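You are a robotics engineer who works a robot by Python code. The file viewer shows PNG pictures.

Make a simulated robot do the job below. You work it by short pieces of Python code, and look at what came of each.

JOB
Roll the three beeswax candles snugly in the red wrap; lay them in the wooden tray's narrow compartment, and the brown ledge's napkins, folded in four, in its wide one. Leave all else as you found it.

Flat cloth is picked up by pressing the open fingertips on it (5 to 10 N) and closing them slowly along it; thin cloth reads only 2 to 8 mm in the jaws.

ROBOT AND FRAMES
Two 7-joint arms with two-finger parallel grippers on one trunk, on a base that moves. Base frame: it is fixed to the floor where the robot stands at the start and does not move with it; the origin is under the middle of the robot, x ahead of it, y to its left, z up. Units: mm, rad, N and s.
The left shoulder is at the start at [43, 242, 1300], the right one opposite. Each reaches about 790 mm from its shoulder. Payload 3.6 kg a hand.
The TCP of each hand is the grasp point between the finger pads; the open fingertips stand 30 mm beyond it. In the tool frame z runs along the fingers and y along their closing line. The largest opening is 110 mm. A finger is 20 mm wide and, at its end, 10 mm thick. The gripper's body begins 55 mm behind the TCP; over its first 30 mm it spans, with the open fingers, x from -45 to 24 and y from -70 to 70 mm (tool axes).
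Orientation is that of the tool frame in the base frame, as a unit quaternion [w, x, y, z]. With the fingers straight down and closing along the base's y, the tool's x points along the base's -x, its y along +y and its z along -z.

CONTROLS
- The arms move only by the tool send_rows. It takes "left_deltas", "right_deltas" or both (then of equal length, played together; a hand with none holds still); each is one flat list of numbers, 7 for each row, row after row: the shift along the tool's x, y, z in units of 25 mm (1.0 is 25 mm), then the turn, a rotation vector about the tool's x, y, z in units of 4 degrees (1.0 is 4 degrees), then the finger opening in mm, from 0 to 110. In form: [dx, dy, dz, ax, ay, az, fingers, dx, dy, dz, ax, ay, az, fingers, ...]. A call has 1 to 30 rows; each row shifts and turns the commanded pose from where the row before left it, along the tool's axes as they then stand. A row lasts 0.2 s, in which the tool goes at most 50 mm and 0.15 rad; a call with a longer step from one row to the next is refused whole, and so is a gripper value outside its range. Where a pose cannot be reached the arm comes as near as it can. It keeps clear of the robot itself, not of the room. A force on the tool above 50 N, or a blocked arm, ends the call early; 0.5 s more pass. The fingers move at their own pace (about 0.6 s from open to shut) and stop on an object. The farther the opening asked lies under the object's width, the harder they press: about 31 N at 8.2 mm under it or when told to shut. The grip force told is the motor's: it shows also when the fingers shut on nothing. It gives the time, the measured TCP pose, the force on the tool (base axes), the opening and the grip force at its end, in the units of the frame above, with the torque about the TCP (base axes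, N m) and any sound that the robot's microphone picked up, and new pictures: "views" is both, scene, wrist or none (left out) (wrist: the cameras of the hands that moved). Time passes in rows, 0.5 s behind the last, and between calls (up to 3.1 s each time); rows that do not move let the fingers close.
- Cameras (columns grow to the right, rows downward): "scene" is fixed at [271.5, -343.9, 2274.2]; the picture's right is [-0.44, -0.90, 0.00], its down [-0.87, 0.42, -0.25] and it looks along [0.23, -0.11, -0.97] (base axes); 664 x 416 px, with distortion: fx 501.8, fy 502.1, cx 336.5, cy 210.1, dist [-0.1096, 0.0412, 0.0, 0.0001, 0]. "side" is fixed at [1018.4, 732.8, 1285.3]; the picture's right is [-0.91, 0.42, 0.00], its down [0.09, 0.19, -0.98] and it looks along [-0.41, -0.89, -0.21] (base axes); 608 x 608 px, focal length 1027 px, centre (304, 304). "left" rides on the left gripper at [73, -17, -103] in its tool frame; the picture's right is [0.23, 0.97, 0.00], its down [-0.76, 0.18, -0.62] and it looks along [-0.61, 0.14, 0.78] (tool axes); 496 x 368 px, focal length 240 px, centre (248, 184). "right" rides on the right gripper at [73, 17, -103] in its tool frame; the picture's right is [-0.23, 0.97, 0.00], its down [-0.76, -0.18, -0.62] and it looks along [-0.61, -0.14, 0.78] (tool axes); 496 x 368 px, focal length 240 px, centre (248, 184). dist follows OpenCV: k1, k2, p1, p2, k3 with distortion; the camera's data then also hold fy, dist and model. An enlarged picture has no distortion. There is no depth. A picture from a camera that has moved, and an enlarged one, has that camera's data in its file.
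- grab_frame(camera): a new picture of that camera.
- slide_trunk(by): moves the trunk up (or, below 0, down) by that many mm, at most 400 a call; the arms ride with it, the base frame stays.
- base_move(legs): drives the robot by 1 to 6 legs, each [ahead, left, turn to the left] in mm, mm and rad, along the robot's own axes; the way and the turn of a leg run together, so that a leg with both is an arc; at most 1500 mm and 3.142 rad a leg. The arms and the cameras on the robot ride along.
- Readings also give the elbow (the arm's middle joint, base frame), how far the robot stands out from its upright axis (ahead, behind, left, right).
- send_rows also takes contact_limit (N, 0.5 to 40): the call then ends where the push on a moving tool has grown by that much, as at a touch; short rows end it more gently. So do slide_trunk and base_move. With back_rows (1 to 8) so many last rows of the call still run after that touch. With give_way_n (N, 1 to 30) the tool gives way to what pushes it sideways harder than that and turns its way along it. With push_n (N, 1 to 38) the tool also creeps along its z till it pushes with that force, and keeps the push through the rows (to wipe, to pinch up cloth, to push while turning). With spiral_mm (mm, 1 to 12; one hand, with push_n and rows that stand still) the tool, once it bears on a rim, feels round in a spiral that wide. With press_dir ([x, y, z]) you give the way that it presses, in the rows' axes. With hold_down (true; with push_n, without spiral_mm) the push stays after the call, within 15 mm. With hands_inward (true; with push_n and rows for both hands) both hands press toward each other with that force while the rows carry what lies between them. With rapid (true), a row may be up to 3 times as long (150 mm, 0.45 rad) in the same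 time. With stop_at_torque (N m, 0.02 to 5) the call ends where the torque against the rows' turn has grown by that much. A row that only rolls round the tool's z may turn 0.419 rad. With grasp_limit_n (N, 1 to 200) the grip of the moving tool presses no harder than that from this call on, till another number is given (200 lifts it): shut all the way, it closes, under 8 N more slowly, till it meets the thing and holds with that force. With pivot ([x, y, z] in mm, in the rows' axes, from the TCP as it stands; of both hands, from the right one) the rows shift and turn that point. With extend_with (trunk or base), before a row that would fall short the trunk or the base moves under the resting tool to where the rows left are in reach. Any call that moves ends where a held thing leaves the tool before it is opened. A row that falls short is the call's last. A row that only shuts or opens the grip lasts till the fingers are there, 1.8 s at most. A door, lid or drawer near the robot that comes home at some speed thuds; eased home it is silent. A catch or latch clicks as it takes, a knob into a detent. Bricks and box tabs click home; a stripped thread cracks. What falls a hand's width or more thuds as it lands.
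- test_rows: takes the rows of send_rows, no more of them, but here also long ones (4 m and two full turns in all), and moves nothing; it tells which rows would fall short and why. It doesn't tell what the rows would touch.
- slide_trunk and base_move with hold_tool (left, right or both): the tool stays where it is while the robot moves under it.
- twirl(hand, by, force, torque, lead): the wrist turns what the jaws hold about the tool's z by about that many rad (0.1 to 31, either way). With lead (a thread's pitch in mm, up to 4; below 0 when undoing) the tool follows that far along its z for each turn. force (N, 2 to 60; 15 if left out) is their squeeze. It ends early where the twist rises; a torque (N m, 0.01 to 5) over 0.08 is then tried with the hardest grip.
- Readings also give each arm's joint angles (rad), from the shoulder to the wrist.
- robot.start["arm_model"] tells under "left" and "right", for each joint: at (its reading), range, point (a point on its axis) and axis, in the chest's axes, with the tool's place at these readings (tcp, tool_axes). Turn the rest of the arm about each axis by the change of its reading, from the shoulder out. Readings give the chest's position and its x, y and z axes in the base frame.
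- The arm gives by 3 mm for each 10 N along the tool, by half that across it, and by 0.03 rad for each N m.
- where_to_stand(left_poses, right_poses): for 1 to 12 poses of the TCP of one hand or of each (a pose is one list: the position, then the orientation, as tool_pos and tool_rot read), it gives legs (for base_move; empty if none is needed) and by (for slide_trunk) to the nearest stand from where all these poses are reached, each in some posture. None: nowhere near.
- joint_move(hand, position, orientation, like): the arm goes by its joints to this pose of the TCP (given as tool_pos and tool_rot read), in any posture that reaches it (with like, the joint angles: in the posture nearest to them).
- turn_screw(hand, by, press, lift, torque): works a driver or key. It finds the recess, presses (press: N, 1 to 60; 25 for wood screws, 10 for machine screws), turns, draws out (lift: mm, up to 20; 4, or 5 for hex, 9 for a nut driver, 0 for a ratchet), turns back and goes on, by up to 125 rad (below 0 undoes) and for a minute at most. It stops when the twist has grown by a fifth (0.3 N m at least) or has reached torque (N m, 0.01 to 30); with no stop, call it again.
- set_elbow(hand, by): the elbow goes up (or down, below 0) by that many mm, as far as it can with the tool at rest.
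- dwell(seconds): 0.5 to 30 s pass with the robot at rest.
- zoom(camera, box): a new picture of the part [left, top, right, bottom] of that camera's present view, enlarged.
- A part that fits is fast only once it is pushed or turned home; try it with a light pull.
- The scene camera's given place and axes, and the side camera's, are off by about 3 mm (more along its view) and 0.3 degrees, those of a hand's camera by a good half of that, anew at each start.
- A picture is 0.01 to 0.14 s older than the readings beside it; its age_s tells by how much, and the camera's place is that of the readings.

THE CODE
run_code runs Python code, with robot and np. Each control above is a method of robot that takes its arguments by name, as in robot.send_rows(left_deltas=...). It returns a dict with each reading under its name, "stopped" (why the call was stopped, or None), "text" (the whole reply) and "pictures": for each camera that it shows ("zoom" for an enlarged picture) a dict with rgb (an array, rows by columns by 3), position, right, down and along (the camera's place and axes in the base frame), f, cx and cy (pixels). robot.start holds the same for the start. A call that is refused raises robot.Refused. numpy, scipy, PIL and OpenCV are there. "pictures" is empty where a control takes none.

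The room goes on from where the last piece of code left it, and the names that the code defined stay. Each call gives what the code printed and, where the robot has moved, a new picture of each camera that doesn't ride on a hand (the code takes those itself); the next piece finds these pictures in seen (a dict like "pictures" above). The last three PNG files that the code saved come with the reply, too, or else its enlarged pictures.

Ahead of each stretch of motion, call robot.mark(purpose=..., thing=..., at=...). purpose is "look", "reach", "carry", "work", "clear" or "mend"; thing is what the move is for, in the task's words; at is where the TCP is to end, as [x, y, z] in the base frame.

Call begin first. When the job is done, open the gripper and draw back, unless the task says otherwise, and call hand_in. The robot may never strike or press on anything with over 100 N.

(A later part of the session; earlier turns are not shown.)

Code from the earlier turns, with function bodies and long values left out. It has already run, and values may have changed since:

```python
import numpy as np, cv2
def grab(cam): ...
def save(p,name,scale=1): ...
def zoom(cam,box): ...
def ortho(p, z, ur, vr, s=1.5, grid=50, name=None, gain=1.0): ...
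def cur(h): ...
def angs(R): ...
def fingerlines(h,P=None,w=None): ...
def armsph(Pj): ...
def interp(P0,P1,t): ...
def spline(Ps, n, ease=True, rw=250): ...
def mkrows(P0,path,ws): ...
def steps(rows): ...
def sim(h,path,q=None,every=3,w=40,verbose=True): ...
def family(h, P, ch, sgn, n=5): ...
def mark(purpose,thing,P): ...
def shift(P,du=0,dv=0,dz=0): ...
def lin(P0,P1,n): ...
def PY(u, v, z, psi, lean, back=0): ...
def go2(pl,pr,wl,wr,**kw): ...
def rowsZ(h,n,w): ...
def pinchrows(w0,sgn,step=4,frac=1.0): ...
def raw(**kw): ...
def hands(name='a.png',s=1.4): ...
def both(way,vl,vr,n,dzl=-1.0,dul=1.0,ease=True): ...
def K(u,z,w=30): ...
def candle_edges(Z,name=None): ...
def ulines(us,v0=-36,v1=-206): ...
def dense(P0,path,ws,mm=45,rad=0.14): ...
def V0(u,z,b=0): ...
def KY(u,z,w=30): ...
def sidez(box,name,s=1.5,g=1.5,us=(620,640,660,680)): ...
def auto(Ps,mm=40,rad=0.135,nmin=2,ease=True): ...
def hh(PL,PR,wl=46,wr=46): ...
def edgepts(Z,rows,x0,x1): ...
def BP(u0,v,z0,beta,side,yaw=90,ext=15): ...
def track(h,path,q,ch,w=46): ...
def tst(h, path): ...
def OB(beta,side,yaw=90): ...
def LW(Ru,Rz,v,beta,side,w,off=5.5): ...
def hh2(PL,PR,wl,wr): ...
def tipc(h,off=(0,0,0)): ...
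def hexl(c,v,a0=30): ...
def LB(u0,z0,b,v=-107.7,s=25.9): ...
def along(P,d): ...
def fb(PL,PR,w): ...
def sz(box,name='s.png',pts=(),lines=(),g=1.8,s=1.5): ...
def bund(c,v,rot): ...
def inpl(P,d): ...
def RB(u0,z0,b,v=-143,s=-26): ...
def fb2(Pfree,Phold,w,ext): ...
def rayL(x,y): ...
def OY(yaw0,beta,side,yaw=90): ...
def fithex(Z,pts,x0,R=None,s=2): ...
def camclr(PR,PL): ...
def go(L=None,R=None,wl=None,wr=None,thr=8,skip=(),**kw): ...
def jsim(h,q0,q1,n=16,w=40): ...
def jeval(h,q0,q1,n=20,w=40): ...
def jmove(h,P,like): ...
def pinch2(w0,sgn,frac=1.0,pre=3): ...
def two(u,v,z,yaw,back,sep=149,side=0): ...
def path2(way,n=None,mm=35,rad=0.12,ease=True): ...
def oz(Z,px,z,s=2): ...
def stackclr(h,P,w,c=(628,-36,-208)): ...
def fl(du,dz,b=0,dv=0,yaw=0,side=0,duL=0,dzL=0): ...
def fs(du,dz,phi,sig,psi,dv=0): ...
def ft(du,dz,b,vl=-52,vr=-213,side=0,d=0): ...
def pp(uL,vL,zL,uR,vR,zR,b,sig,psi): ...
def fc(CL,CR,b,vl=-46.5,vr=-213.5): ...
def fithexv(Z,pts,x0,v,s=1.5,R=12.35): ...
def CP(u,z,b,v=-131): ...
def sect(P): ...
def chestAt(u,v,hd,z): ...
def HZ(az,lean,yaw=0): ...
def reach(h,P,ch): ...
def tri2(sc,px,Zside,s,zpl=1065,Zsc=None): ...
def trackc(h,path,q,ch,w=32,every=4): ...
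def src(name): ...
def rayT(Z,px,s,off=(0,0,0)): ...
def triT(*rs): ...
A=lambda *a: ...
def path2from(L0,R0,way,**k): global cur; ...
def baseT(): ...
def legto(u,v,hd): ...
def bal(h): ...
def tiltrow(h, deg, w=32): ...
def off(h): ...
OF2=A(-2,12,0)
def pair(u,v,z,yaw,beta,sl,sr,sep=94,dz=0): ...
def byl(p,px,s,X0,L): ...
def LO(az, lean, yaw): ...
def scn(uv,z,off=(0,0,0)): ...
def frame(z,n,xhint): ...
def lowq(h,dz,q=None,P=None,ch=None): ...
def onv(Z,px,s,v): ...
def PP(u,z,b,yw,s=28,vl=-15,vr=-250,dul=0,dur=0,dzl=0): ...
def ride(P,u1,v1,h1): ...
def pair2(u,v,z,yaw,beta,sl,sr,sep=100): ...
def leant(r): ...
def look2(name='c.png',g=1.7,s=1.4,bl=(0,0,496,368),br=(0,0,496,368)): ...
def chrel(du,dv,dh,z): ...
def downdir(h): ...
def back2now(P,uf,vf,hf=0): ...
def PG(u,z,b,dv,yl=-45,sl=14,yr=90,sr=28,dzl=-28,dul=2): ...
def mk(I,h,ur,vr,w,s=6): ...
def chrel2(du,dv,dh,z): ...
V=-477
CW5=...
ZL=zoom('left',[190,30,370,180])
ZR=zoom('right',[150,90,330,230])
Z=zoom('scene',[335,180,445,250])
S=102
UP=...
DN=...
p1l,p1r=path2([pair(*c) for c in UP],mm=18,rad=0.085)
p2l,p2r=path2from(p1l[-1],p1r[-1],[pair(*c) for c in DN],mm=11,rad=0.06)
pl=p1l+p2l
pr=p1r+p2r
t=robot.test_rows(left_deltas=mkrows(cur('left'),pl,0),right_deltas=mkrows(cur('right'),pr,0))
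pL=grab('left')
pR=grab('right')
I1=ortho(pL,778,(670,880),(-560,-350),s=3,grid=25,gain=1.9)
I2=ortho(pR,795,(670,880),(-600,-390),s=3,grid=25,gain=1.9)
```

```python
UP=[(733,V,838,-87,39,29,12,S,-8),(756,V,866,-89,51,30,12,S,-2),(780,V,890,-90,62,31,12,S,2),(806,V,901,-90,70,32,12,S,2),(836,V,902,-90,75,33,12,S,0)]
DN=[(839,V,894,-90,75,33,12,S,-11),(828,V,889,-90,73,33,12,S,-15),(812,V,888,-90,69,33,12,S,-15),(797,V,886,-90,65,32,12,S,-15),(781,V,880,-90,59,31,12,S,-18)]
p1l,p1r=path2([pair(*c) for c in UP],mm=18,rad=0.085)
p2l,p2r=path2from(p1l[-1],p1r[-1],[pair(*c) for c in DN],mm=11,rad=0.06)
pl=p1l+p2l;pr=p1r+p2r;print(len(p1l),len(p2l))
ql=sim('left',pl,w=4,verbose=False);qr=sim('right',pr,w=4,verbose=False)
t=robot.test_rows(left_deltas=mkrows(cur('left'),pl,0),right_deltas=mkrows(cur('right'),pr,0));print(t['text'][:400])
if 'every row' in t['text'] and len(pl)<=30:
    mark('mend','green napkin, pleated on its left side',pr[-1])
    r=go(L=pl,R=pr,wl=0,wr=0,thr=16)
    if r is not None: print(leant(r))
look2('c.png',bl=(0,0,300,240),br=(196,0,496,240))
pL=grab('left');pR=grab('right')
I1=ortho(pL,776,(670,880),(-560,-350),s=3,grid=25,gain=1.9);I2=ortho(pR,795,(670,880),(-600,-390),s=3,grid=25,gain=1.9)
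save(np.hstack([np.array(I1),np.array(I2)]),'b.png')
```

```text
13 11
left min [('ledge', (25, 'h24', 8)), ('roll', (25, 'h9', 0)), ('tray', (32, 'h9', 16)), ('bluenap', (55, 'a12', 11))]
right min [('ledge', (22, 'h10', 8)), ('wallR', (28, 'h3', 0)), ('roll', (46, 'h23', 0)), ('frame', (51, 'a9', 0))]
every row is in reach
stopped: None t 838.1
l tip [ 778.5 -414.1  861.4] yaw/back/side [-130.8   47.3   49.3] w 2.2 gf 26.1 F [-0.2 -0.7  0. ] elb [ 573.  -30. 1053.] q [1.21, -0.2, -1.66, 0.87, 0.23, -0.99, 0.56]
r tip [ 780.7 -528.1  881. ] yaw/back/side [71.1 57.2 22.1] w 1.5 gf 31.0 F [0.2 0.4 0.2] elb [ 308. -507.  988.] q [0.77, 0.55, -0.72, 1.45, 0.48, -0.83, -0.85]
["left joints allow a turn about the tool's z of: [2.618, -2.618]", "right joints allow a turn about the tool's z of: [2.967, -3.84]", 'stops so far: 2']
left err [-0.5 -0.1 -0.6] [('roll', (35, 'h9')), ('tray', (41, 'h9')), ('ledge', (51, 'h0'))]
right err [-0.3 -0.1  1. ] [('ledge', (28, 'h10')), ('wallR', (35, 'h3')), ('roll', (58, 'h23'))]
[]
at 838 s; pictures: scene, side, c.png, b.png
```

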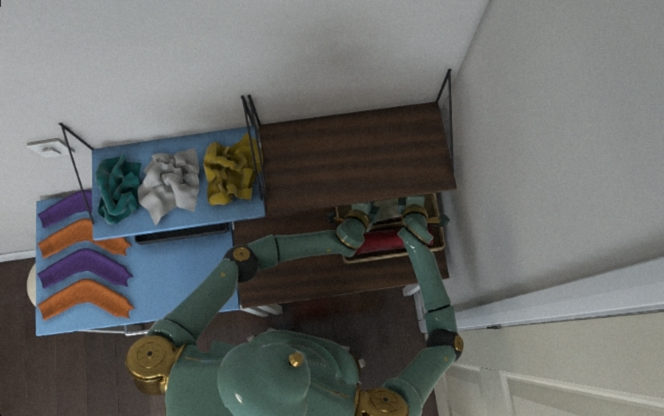

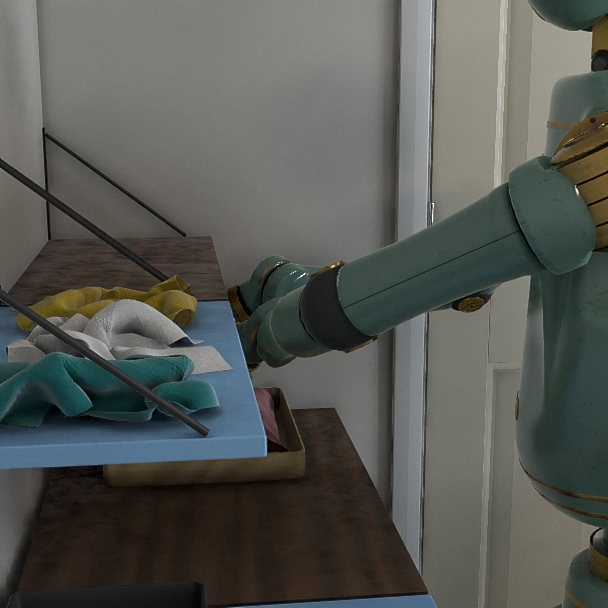

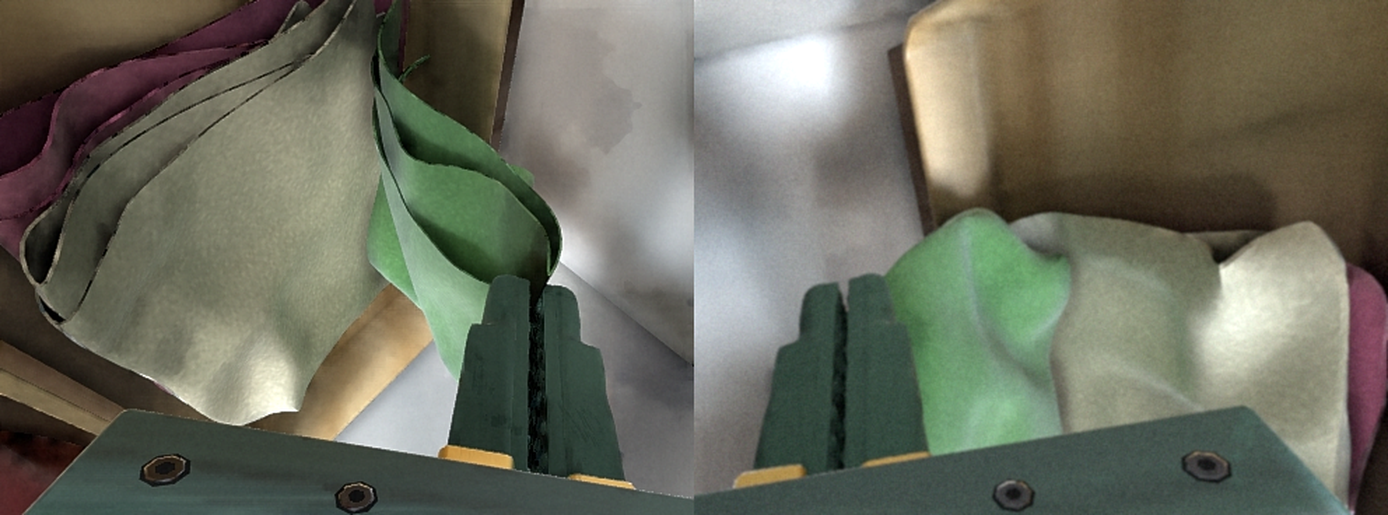

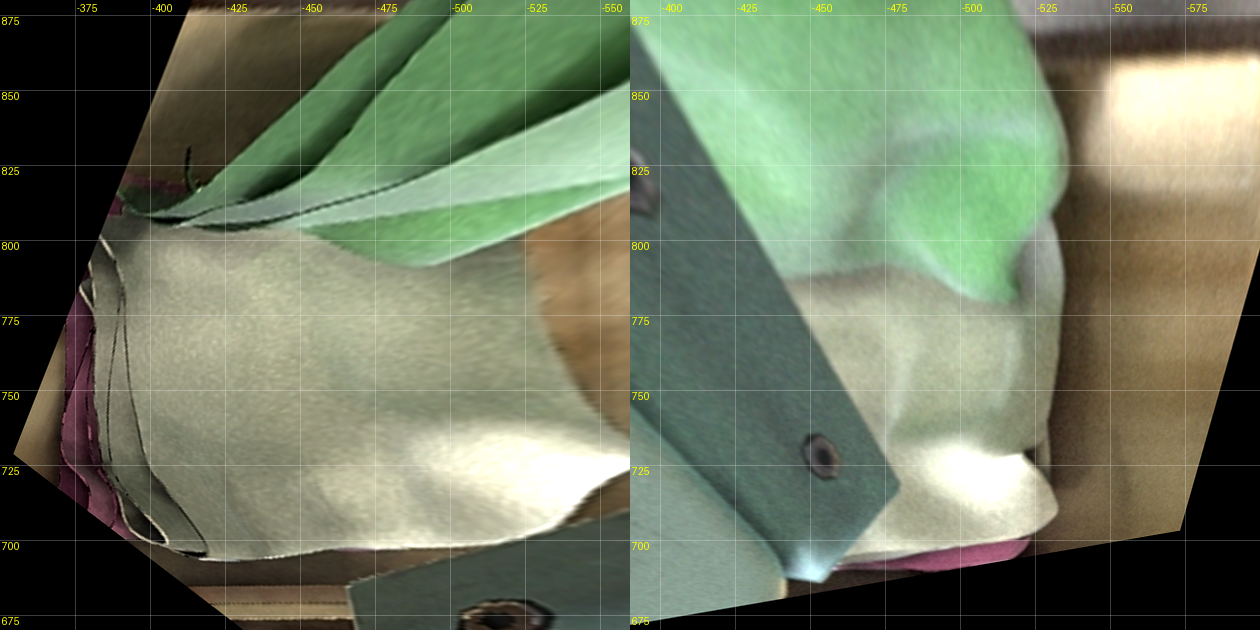

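```python
ZR=zoom('right',[260,60,400,200]);save(np.clip(ZR['rgb']*2.0,0,255).astype(np.uint8),'b.png',1.8)
ZL=zoom('left',[120,50,260,170]);save(np.clip(ZL['rgb']*2.2,0,255).astype(np.uint8),'a.png',1.8)
ZL0=zoom('left',[0,0,300,240]);ZR0=zoom('right',[196,0,496,240])
print(triT(rayT(ZL0,(369,262),1.4,-OF2),rayT(ZR0,(374,262),1.4)),triT(rayT(ZL0,(415,307),1.4,-OF2),rayT(ZR0,(285,212),1.4)))
```

```text
(array([ 796.3, -510. ,  775. ]), [1.7, 1.7]) (array([ 807.5, -537.2,  800. ]), [7.4, 7.4])
at 838 s; pictures: b.png, a.png
```

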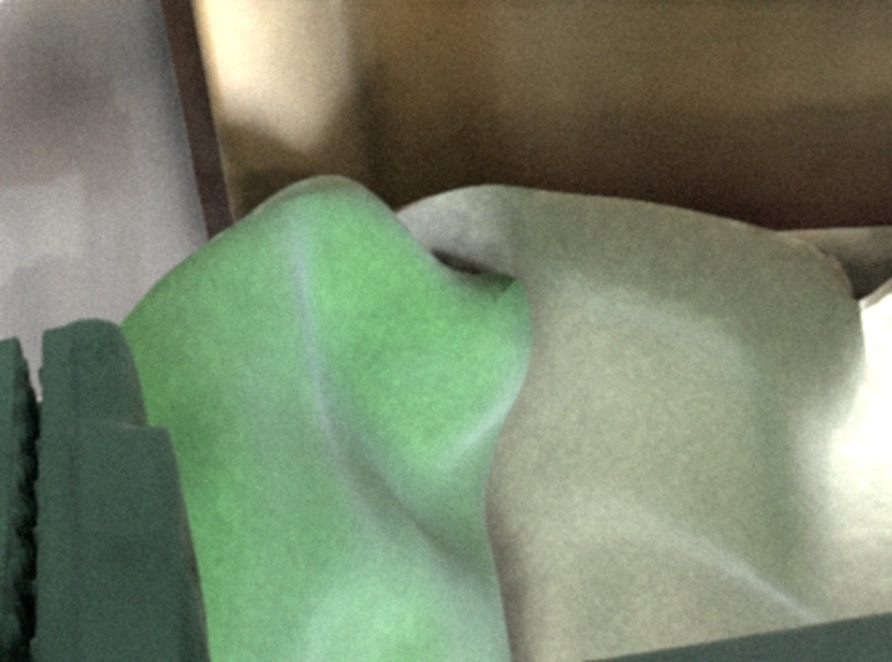

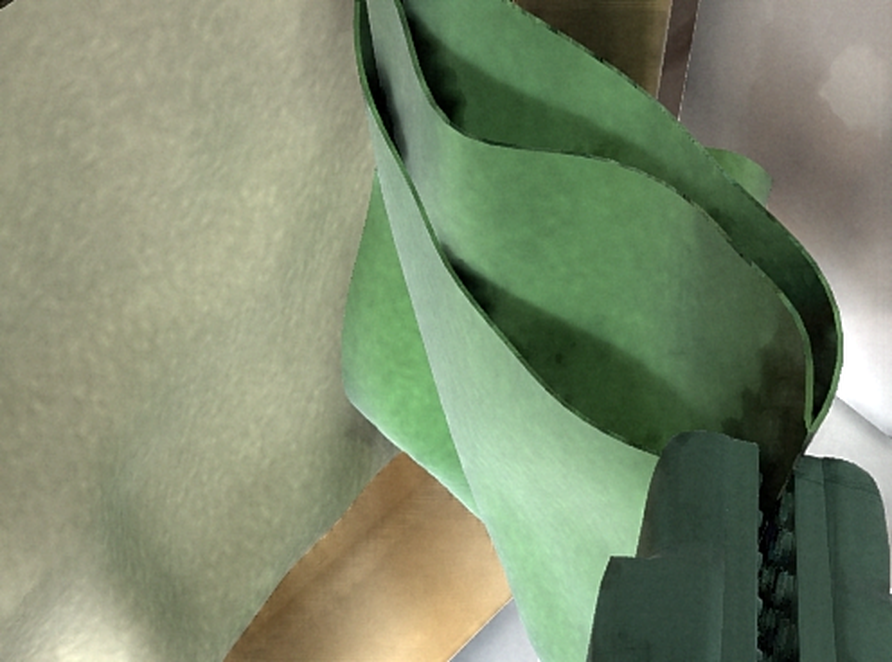

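```python
S=101
UP=[(799,V,899,-89,68,32,12,S,-18),(822,V,912,-86,75,33,12,S,-20),(848,V,913,-80,78,27,7,S,-20)]
DN=[(844,V,901,-82,77,28,8,S,-17),(836,V,891,-85,75,30,10,S,-15),(822,V,886,-88,71,32,11,S,-13),(802,V,886,-90,66,32,12,S,-15),(781,V,880,-90,59,31,12,S,-18)]
p1l,p1r=path2([pair(*c) for c in UP],mm=16,rad=0.085)
p2l,p2r=path2from(p1l[-1],p1r[-1],[pair(*c) for c in DN],mm=12,rad=0.06)
pl=p1l+p2l;pr=p1r+p2r;print(len(p1l),len(p2l),p1l[-1][0].round(),p1r[-1][0].round(),min(hh2(x,y,4,4)[0] for x,y in zip(pl,pr)))
ql=sim('left',pl,w=4,verbose=False);qr=sim('right',pr,w=4,verbose=False)
t=robot.test_rows(left_deltas=mkrows(cur('left'),pl,0),right_deltas=mkrows(cur('right'),pr,0));print(t['text'][:400])
```

```text
9 11 [ 837. -415.  893.] [ 857. -527.  913.] 45
left min [('table', (-22, 'a17', 6)), ('ledge', (-12, 'a14', 9)), ('bluenap', (17, 'a13', 9)), ('tray', (31, 'h9', 12))]
right min [('wallR', (-2, 'h3', 8)), ('ledge', (21, 'h10', 3)), ('tray', (50, 'h23', 12)), ('frame', (52, 'a10', 8))]
left hand would fall short: row 7, 8 (row 7: joint 2 at its end (1 is at the shoulder); short by 6.0 mm and 0.052 rad; another posture of the arm reaches the last pose; with extend_with the robot looks for a place from which the rows are in reach)
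at 838 s; pictures: scene, side
```

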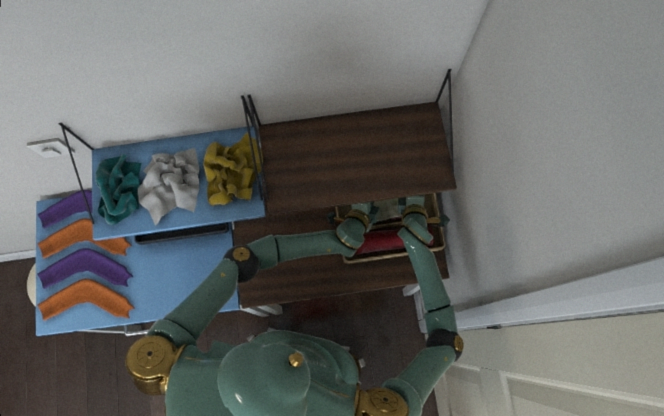

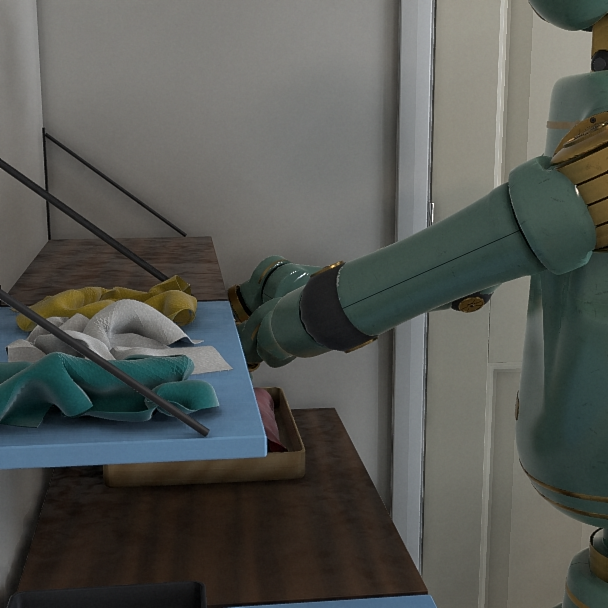

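```python
def pr2(u,z,beta,sl,du,dz,S=101):
    Lx,Rx=pair(u,V,z,-90,beta,sl,12,S,dz);return shift(Lx,du),Rx
UP=[(799,899,68,32,0,-18),(826,912,75,33,-5,-19),(857,913,78,33,-16,-18)]
DN=[(851,901,77,33,-12,-15),(840,891,75,33,-7,-14),(824,886,71,33,-3,-13),(802,886,66,32,0,-15),(781,880,59,31,0,-18)]
p1l,p1r=path2([pr2(*c) for c in UP],mm=16,rad=0.085)
p2l,p2r=path2from(p1l[-1],p1r[-1],[pr2(*c) for c in DN],mm=12,rad=0.06)
pl=p1l+p2l;pr=p1r+p2r;print(len(p1l),len(p2l),p1l[-1][0].round(),p1r[-1][0].round(),min(hh2(x,y,4,4)[0] for x,y in zip(pl,pr)))
ql=sim('left',pl,w=4,verbose=False);qr=sim('right',pr,w=4,verbose=False)
t=robot.test_rows(left_deltas=mkrows(cur('left'),pl,0),right_deltas=mkrows(cur('right'),pr,0));print(t['text'][:400])
if 'every row' in t['text']:
    mark('mend','green napkin, corner caught on the stack',pr[-1])
    r=go(L=pl,R=pr,wl=0,wr=0,thr=16)
    if r is not None: print(leant(r))
look2('c.png',bl=(0,0,300,240),br=(196,0,496,240))
pL=grab('left');pR=grab('right')
I1=ortho(pL,776,(670,880),(-560,-350),s=3,grid=25,gain=1.9);I2=ortho(pR,785,(670,880),(-600,-390),s=3,grid=25,gain=1.9)
save(np.hstack([np.array(I1),np.array(I2)]),'b.png')
```

```text
8 11 [ 839. -414.  895.] [ 857. -528.  913.] 45
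left min [('tray', (32, 'h9', 11)), ('roll', (36, 'h9', 18)), ('ledge', (41, 'a14', 6)), ('bluenap', (63, 'a12', 4))]
right min [('ledge', (21, 'h10', 4)), ('wallR', (35, 'h3', 0)), ('tray', (50, 'h23', 11)), ('roll', (56, 'h26', 12))]
every row is in reach
stopped: None t 842.5
l tip [ 779.7 -414.6  862. ] yaw/back/side [-130.7   47.2   49.7] w 2.2 gf 26.2 F [-0.  -0.5  0. ] elb [ 573.  -29. 1052.] q [1.2, -0.2, -1.65, 0.87, 0.21, -0.98, 0.55]
r tip [ 781.3 -527.2  879.1] yaw/back/side [70.7 56.7 22.6] w 1.5 gf 30.8 F [0.3 0.4 0.4] elb [ 309. -507.  990.] q [0.78, 0.55, -0.73, 1.44, 0.46, -0.84, -0.83]
["left joints allow a turn about the tool's z of: [2.618, -2.618]", "right joints allow a turn about the tool's z of: [3.142, -3.84]", 'stops so far: 2']
left err [ 0.7 -0.1  0. ] [('roll', (36, 'h9')), ('tray', (42, 'h9')), ('ledge', (50, 'h0'))]
right err [ 0.3  0.3 -0.9] [('ledge', (29, 'h10')), ('wallR', (37, 'h3')), ('roll', (57, 'h23'))]
[]
at 843 s; pictures: scene, side, c.png, b.png
```

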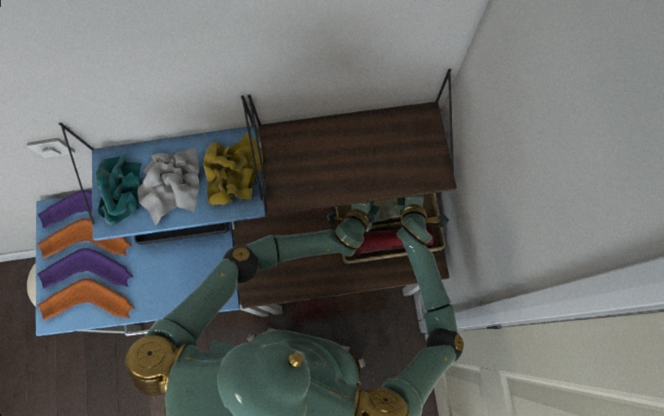

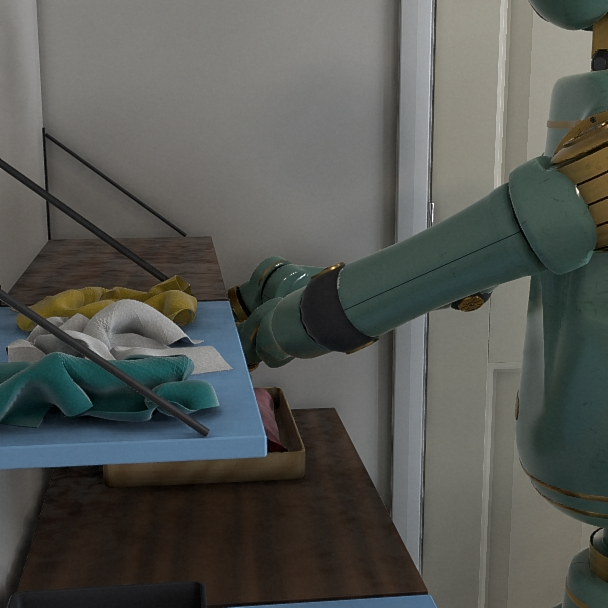

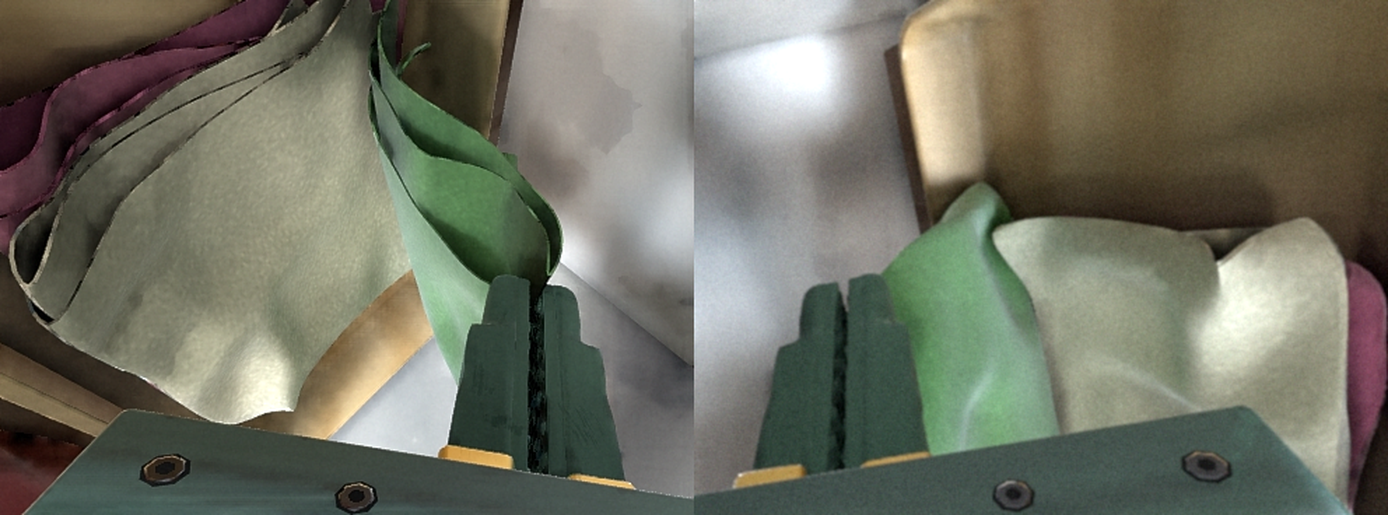

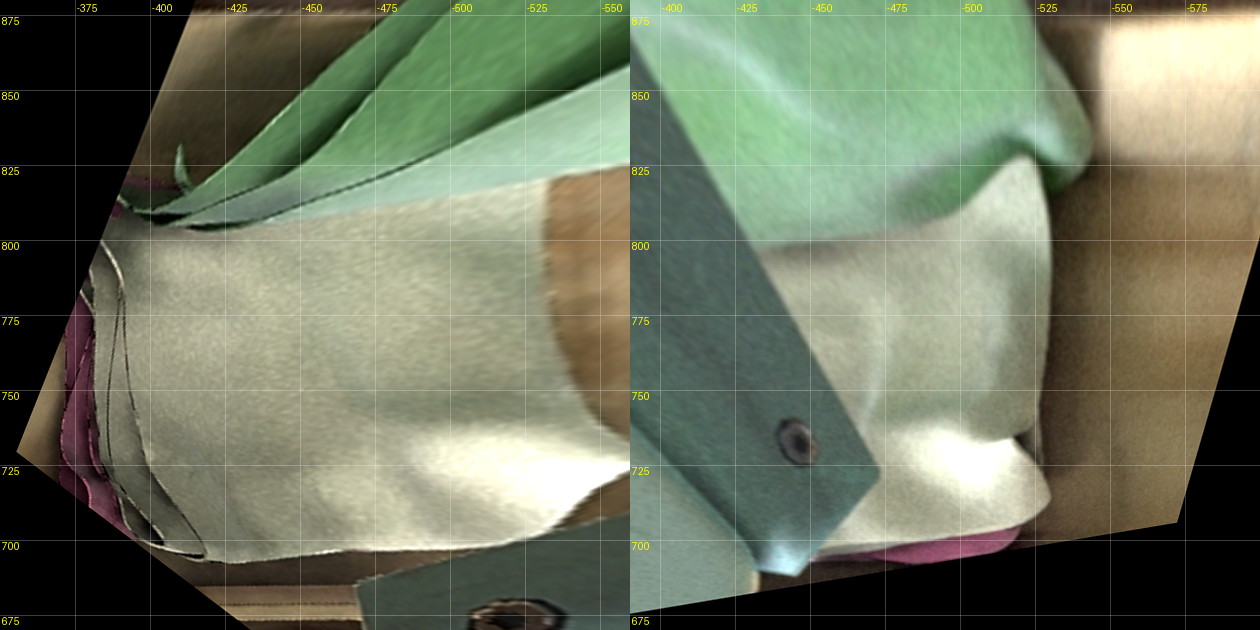

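```python
DN=[(762,872,51,30,-1,-24,100),(742,852,42,29,-1,-24,100),(726,833,35,28,1,-17,101),(716,819,31,28,1,-11,102)]
pl,pr=path2([pr2(*c) for c in DN],mm=12,rad=0.06);print(len(pl))
ql=sim('left',pl,w=16,verbose=False);qr=sim('right',pr,w=16,verbose=False)
t=robot.test_rows(left_deltas=mkrows(cur('left'),pl,0),right_deltas=mkrows(cur('right'),pr,0));print(t['text'][:400])
if 'every row' in t['text']:
    mark('carry','green napkin',pr[-1])
    r=go(L=pl,R=pr,wl=0,wr=0,thr=15)
    if r is not None: print(leant(r))
ZL=zoom('left',[190,20,380,180]);save(np.clip(ZL['rgb']*2.4,0,255).astype(np.uint8),'a.png',1.8)
ZR=zoom('right',[150,90,330,230]);save(np.clip(ZR['rgb']*2.4,0,255).astype(np.uint8),'b.png',1.6)
Z=zoom('scene',[335,180,445,250]);ortho(Z,800,(640,800),(-600,-340),s=4,grid=50,name='c.png',gain=2.2)
```

```text
11
left min [('roll', (23, 'h9', 10)), ('tray', (35, 'h9', 10)), ('ledge', (42, 'h0', 8)), ('bluenap', (68, 'a11', 0))]
right min [('ledge', (26, 'h10', 2)), ('wallR', (35, 'h3', 9)), ('roll', (45, 'h23', 10)), ('frame', (52, 'a9', 6))]
every row is in reach
stopped: None t 845.3
l tip [ 714.7 -414.3  808.1] yaw/back/side [-105.5   27.    31.7] w 2.2 gf 26.1 F [-0.5 -0.3  0.1] elb [ 566.  -35. 1047.] q [1.17, -0.22, -1.51, 0.86, 0.76, -1.01, 0.31]
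r tip [ 716.8 -528.3  819.8] yaw/back/side [82.9 30.5 14.2] w 1.5 gf 31.0 F [0.5 0.5 0.3] elb [ 318. -518. 1006.] q [0.86, 0.58, -0.82, 1.44, 0.92, -1.36, -0.86]
["left joints allow a turn about the tool's z of: [3.665, -2.443]", "right joints allow a turn about the tool's z of: [4.538, -2.443]", 'stops so far: 2']
left err [-0.3 -0.3  0.1] [('roll', (23, 'h9')), ('tray', (35, 'h9')), ('ledge', (41, 'h0'))]
right err [ 0.8 -0.3  0.8] [('wallR', (36, 'h3')), ('ledge', (37, 'h0')), ('roll', (45, 'h23'))]
[]
at 845 s; pictures: scene, side, a.png, b.png, c.png
```

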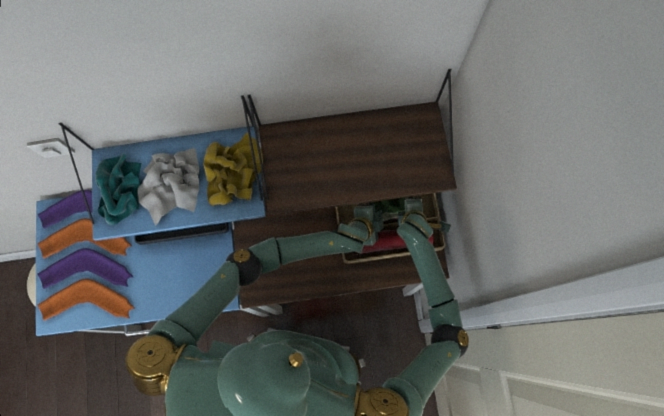

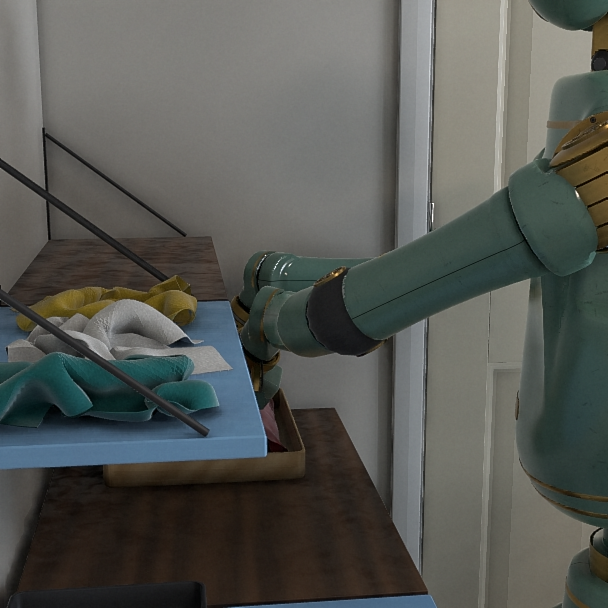

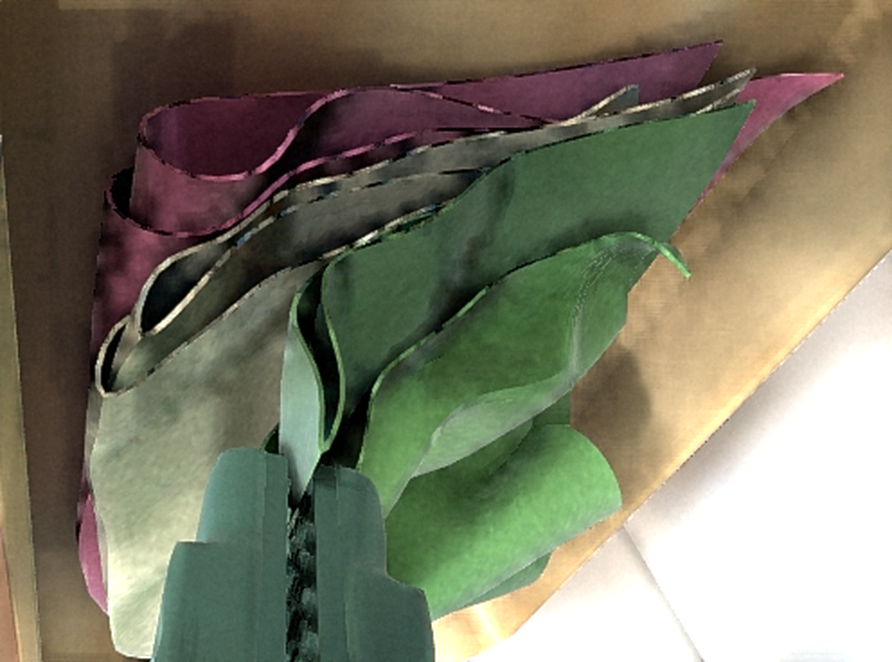

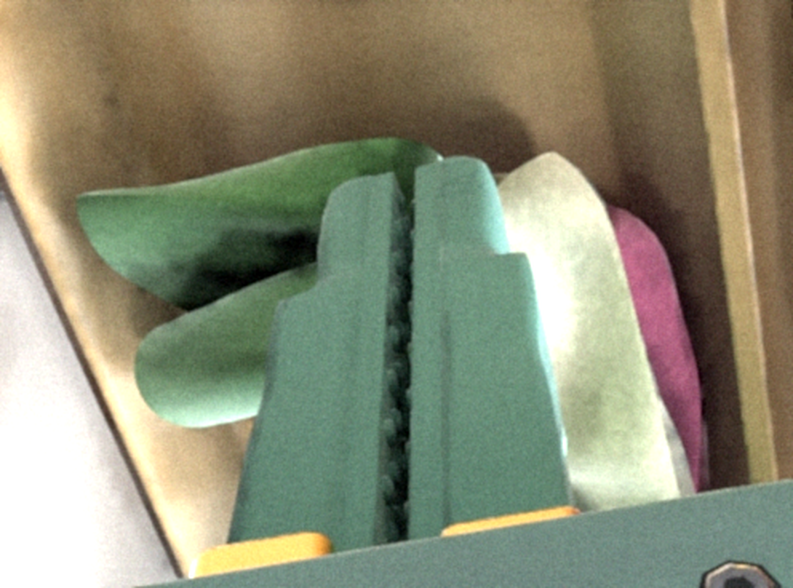

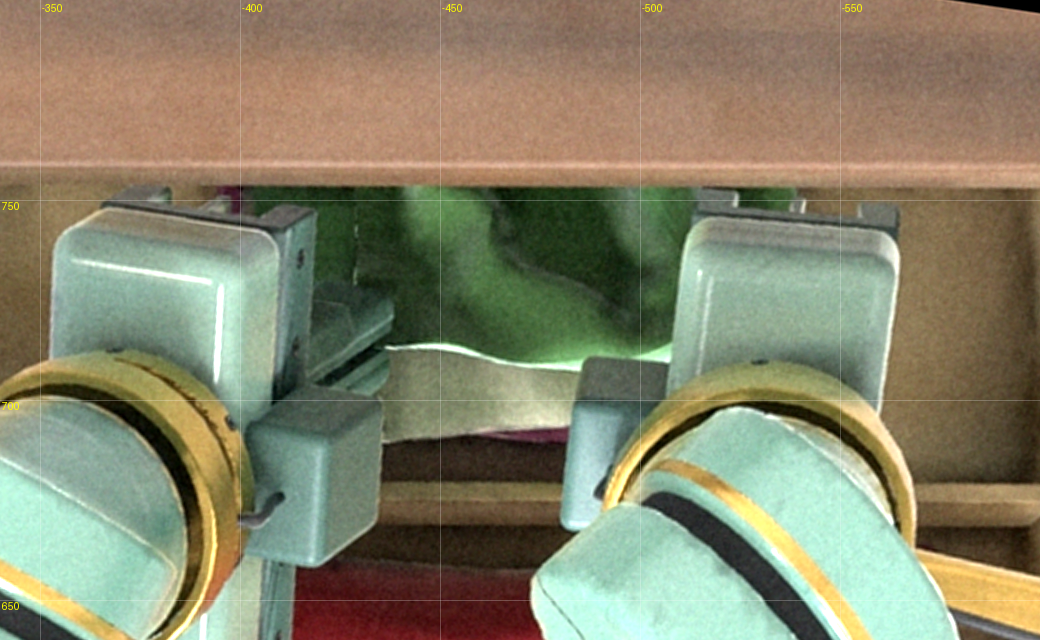

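```python
L0,R0=cur('left'),cur('right')
w1=[((A(701,-404,825),L0[1]),(A(704,-524,838),R0[1])),((A(678,-388,862),OB(35,28,-90)),(A(682,-516,868),OB(35,10,90)))]
p1l,p1r=path2(w1,mm=18,rad=0.07)
pl=[L0]*3+p1l;pr=[R0]*3+p1r
ql=sim('left',pl,w=16,verbose=False);qr=sim('right',pr,w=16,verbose=False)
t=robot.test_rows(left_deltas=mkrows(L0,pl,16),right_deltas=mkrows(R0,pr,16));print(t['text'][:300])
if 'every row' in t['text']:
    mark('clear','green napkin',pr[-1])
    r=go(L=pl,R=pr,wl=16,wr=16,thr=16)
    if r is not None: print(leant(r))
look2('c.png',g=1.9,bl=(180,0,400,190),br=(120,40,340,230))
pL=grab('left');pR=grab('right')
I1=ortho(pL,790,(660,890),(-600,-340),s=2.5,grid=50,gain=1.9);I2=ortho(pR,800,(660,890),(-612,-352),s=2.5,grid=50,gain=1.9)
save(np.hstack([np.array(I1),np.array(I2)]),'a.png')
```

```text
left min [('roll', (23, 'h9', 0)), ('tray', (35, 'h9', 0)), ('ledge', (41, 'h0', 0)), ('bluenap', (57, 'a9', 7))]
right min [('ledge', (34, 'h10', 6)), ('wallR', (36, 'h3', 0)), ('frame', (38, 'a10', 7)), ('roll', (45, 'h23', 0))]
every row is in reach
stopped: None t 847.9
l tip [ 677.3 -387.6  862.4] yaw/back/side [-108.3   30.5   32.7] w 16.2 gf 0.1 F [-0.3 -0.5 -0.2] elb [ 589.    3. 1040.] q [1.16, -0.08, -1.48, 1.32, 0.73, -1.4, 0.55]
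r tip [ 681.  -515.7  867.5] yaw/back/side [82.8 34.3 12. ] w 15.5 gf 0.1 F [0.3 0.6 0.2] elb [ 276. -544. 1015.] q [0.78, 0.73, -0.76, 1.74, 1.0, -1.45, -0.74]
["left joints allow a turn about the tool's z of: [4.189, -2.094]", "right joints allow a turn about the tool's z of: [4.363, -2.443]", 'stops so far: 2']
left err [-0.7  0.4  0.4] [('ledge', (44, 'h24')), ('bluenap', (58, 'a9')), ('roll', (72, 'h9'))]
right err [-1.   0.3 -0.5] [('ledge', (36, 'h10')), ('wallR', (36, 'a9')), ('frame', (38, 'a10'))]
[]
at 848 s; pictures: scene, side, c.png, a.png
```

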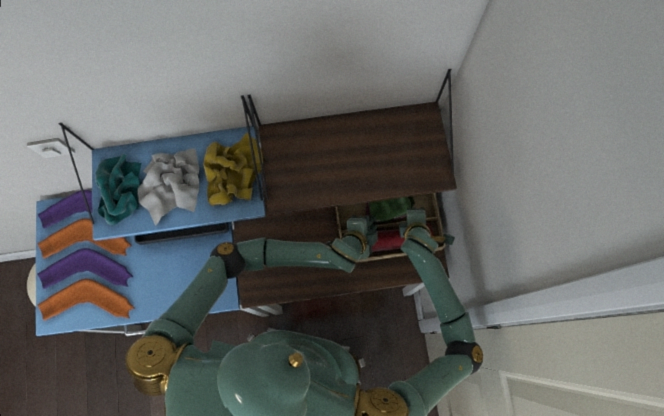

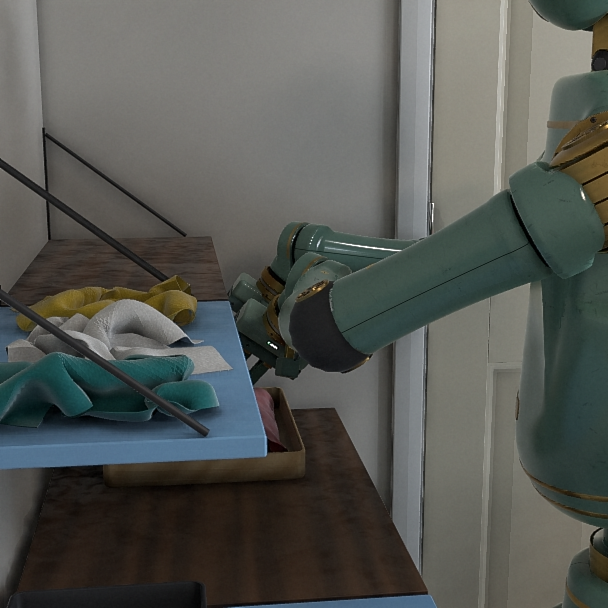

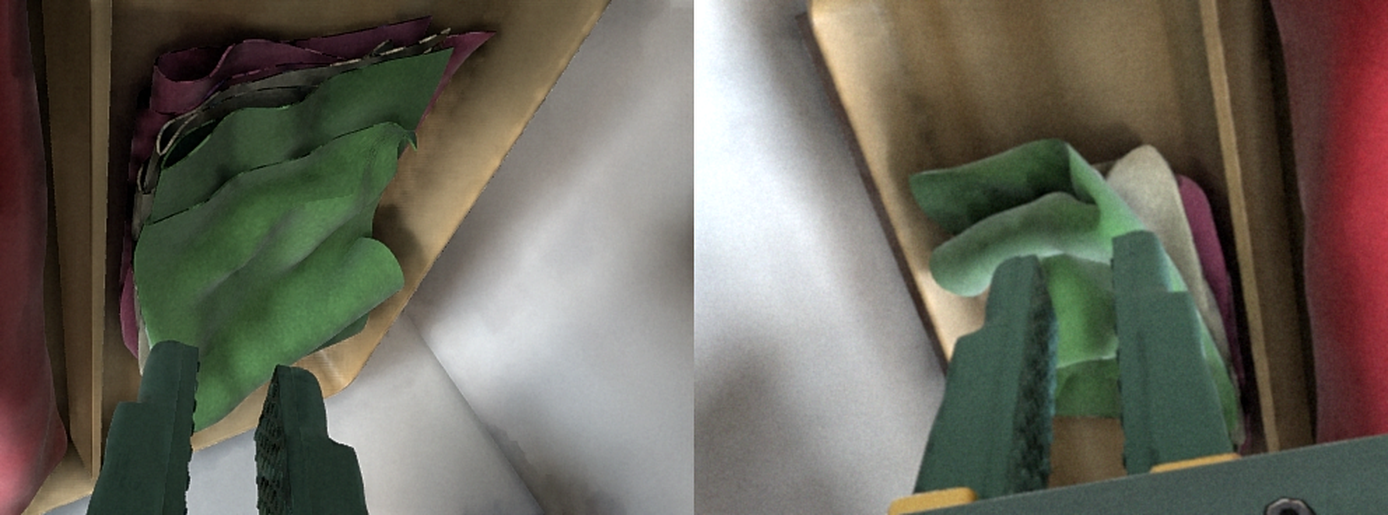

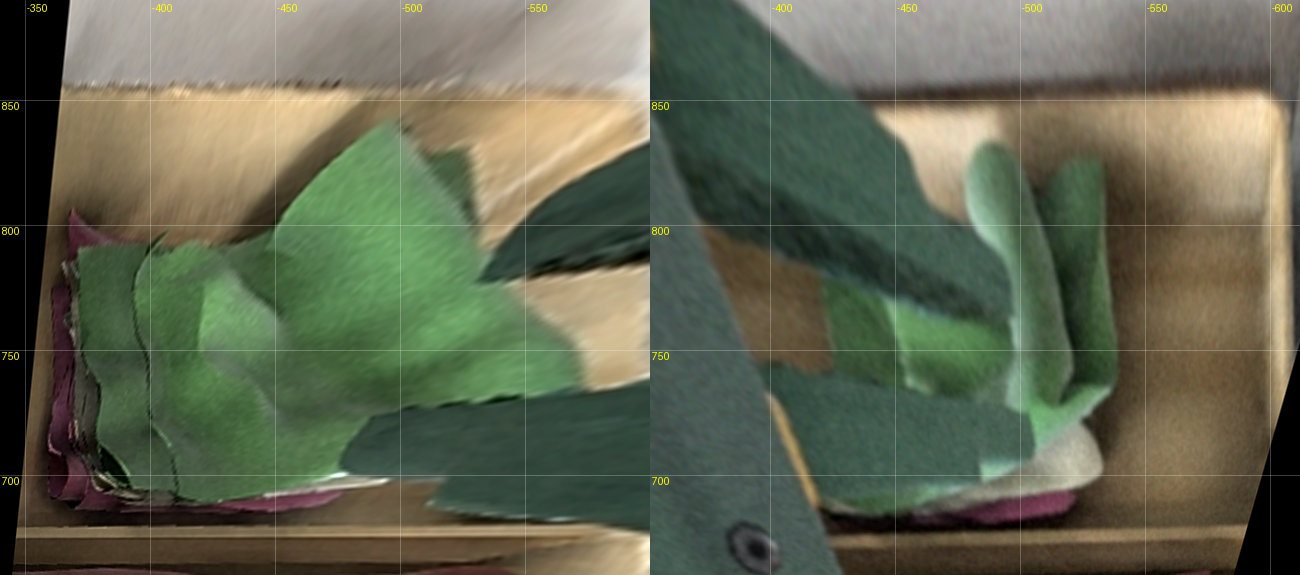

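```python
ZL=zoom('left',[180,0,400,190]);ZR=zoom('right',[120,40,340,230]);print(ZL['rgb'].shape)
print('upper a',triT(rayT(ZL,(403,283),1.4,-OF2),rayT(ZR,(238,258),1.4)))
print('upper b',triT(rayT(ZL,(380,241),1.4,-OF2),rayT(ZR,(262,295),1.4)))
print('lower',triT(rayT(ZL,(365,325),1.4,-OF2),rayT(ZR,(218,178),1.4)))
save(np.clip(zoom('left',[230,60,340,170])['rgb']*2.3,0,255).astype(np.uint8),'a.png',1.7)
save(np.clip(zoom('right',[175,80,305,210])['rgb']*2.3,0,255).astype(np.uint8),'b.png',1.7)
Z=zoom('scene',[350,185,430,235]);ortho(Z,800,(660,780),(-570,-370),s=5,grid=25,name='c.png',gain=2.4)
```

```text
(368, 496, 3)
upper a (array([ 832.9, -495.2,  796.2]), [0.9, 0.9])
upper b (array([ 822.5, -476.4,  789. ]), [8.1, 8.1])
lower (array([ 830.7, -530.9,  792.6]), [1.7, 1.7])
at 848 s; pictures: a.png, b.png, c.png
```

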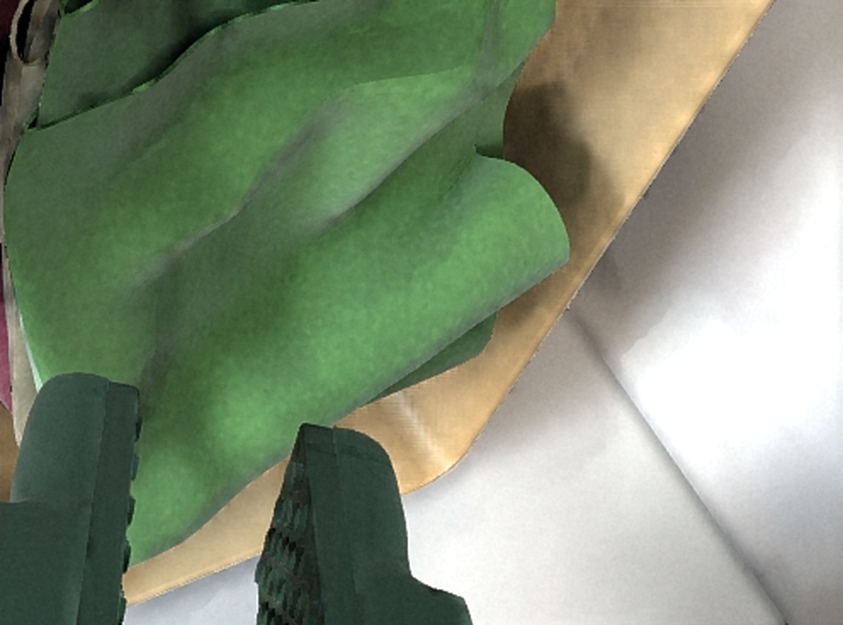

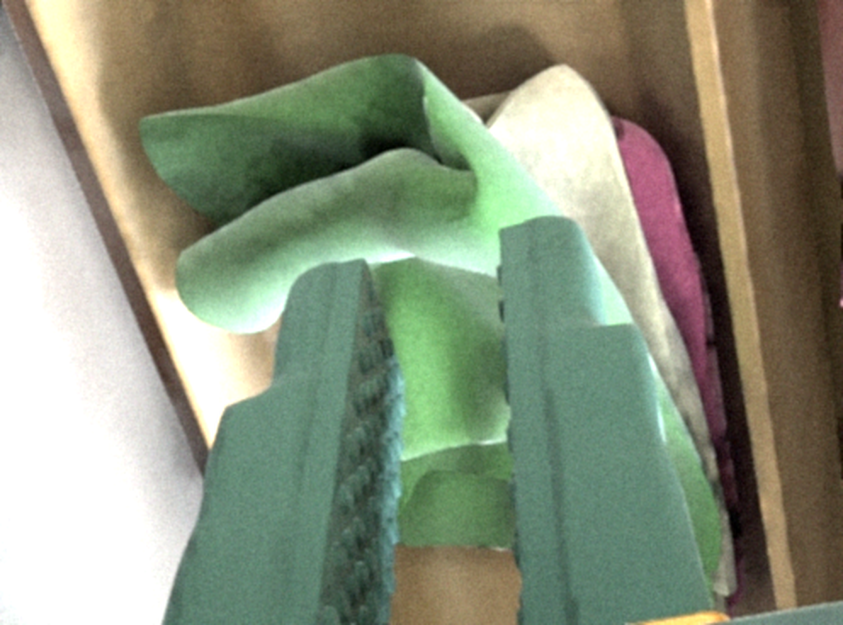

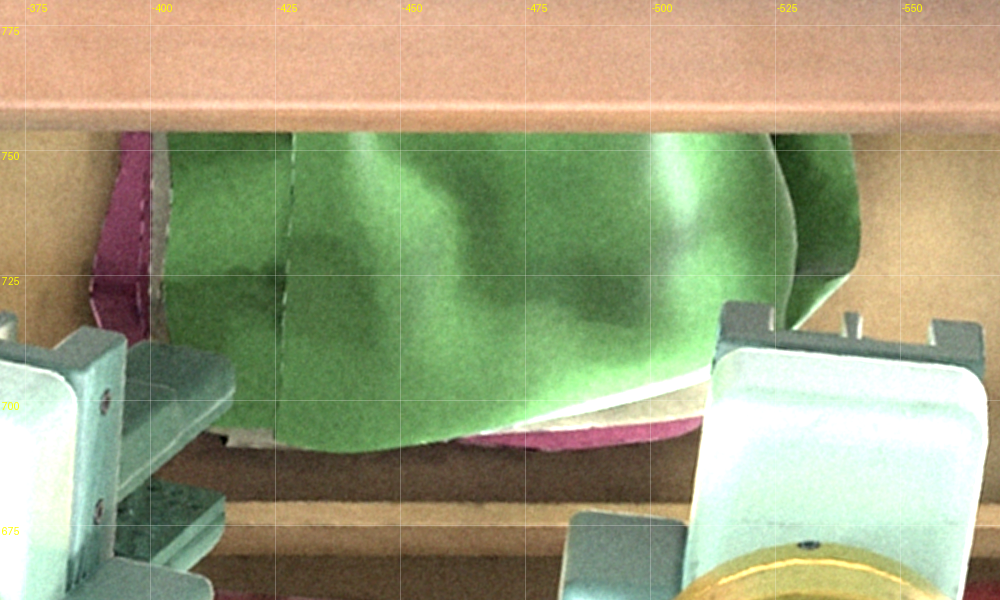

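```python
ZL=zoom('left',[230,60,340,170]);ZR=zoom('right',[175,80,305,210])
import matplotlib
```

```text
Traceback (most recent call last):
  File "code413", line 2, in <module>
    import matplotlib
ModuleNotFoundError: No module named 'matplotlib'
at 848 s; pictures: 1750_zoom.png, 1751_zoom.png
```

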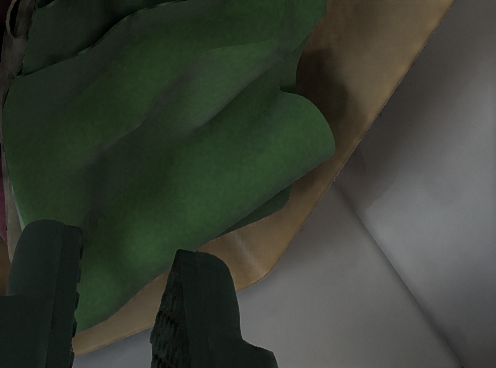

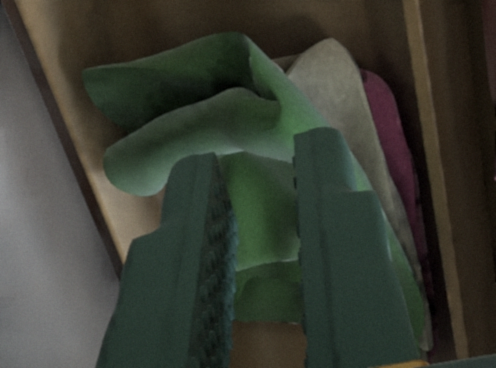

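```python
ZL=zoom('left',[230,60,340,170]);ZR=zoom('right',[175,80,305,210])
print(src('rayT'))
def sil(Z,pxs,s,off,u0):
    # where the outline's surface cuts the plane u=u0, as (v,z) points
    out=[]
    for px in pxs:
        o,d=rayT(Z,px,s,off)
        t=(u0-o[0])/d[0];p=o+t*d
        if 760<p[2]<860: out.append((round(p[1]),round(p[2])))
    return out
def dens(P,n=6):
    P=np.array(P,float);return [tuple(a+(b-a)*t) for a,b in zip(P,P[1:]) for t in np.linspace(0,1,n,endpoint=False)]
sl_=dens([(568,265),(480,322),(380,395),(290,455),(210,520),(130,560)],4)
sr1=dens([(180,255),(260,205),(340,172),(405,150),(440,162)],4)
sr2=dens([(250,330),(310,268),(410,258),(495,272)],4)
for u0 in(810,780,750):
    print(u0,'L top',sil(ZL,sl_,1.7,-OF2,u0));print('   R right',sil(ZR,sr1,1.7,A(0,0,0),u0));print('   R left',sil(ZR,sr2,1.7,A(0,0,0),u0))
```

```text
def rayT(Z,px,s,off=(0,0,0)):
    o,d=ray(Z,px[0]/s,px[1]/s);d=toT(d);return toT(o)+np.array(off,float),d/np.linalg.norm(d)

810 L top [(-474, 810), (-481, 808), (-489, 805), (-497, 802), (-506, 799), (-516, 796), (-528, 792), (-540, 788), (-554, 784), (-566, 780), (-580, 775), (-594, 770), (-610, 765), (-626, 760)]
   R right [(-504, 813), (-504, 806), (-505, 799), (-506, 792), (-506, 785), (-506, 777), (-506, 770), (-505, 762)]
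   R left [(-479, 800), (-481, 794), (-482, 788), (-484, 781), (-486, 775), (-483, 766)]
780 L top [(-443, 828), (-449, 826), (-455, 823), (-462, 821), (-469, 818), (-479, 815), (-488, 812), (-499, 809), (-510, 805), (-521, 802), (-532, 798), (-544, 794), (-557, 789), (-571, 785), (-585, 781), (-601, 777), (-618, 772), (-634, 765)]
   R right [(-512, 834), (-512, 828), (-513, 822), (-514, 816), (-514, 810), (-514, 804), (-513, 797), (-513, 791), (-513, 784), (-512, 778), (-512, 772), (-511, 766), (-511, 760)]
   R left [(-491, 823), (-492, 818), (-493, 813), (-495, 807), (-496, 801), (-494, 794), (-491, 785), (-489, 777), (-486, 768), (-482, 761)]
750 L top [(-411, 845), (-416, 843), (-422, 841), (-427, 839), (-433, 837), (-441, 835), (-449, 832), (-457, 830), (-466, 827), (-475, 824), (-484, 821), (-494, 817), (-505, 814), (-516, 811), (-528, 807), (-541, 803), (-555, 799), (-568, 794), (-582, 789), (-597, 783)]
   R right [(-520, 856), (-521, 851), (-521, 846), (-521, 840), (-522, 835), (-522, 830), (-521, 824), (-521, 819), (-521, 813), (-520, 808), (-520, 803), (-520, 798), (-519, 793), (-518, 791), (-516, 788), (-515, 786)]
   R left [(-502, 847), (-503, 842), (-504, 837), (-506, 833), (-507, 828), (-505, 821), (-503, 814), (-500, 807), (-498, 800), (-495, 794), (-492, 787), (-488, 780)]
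at 848 s; pictures: 1752_zoom.png, 1753_zoom.png
```

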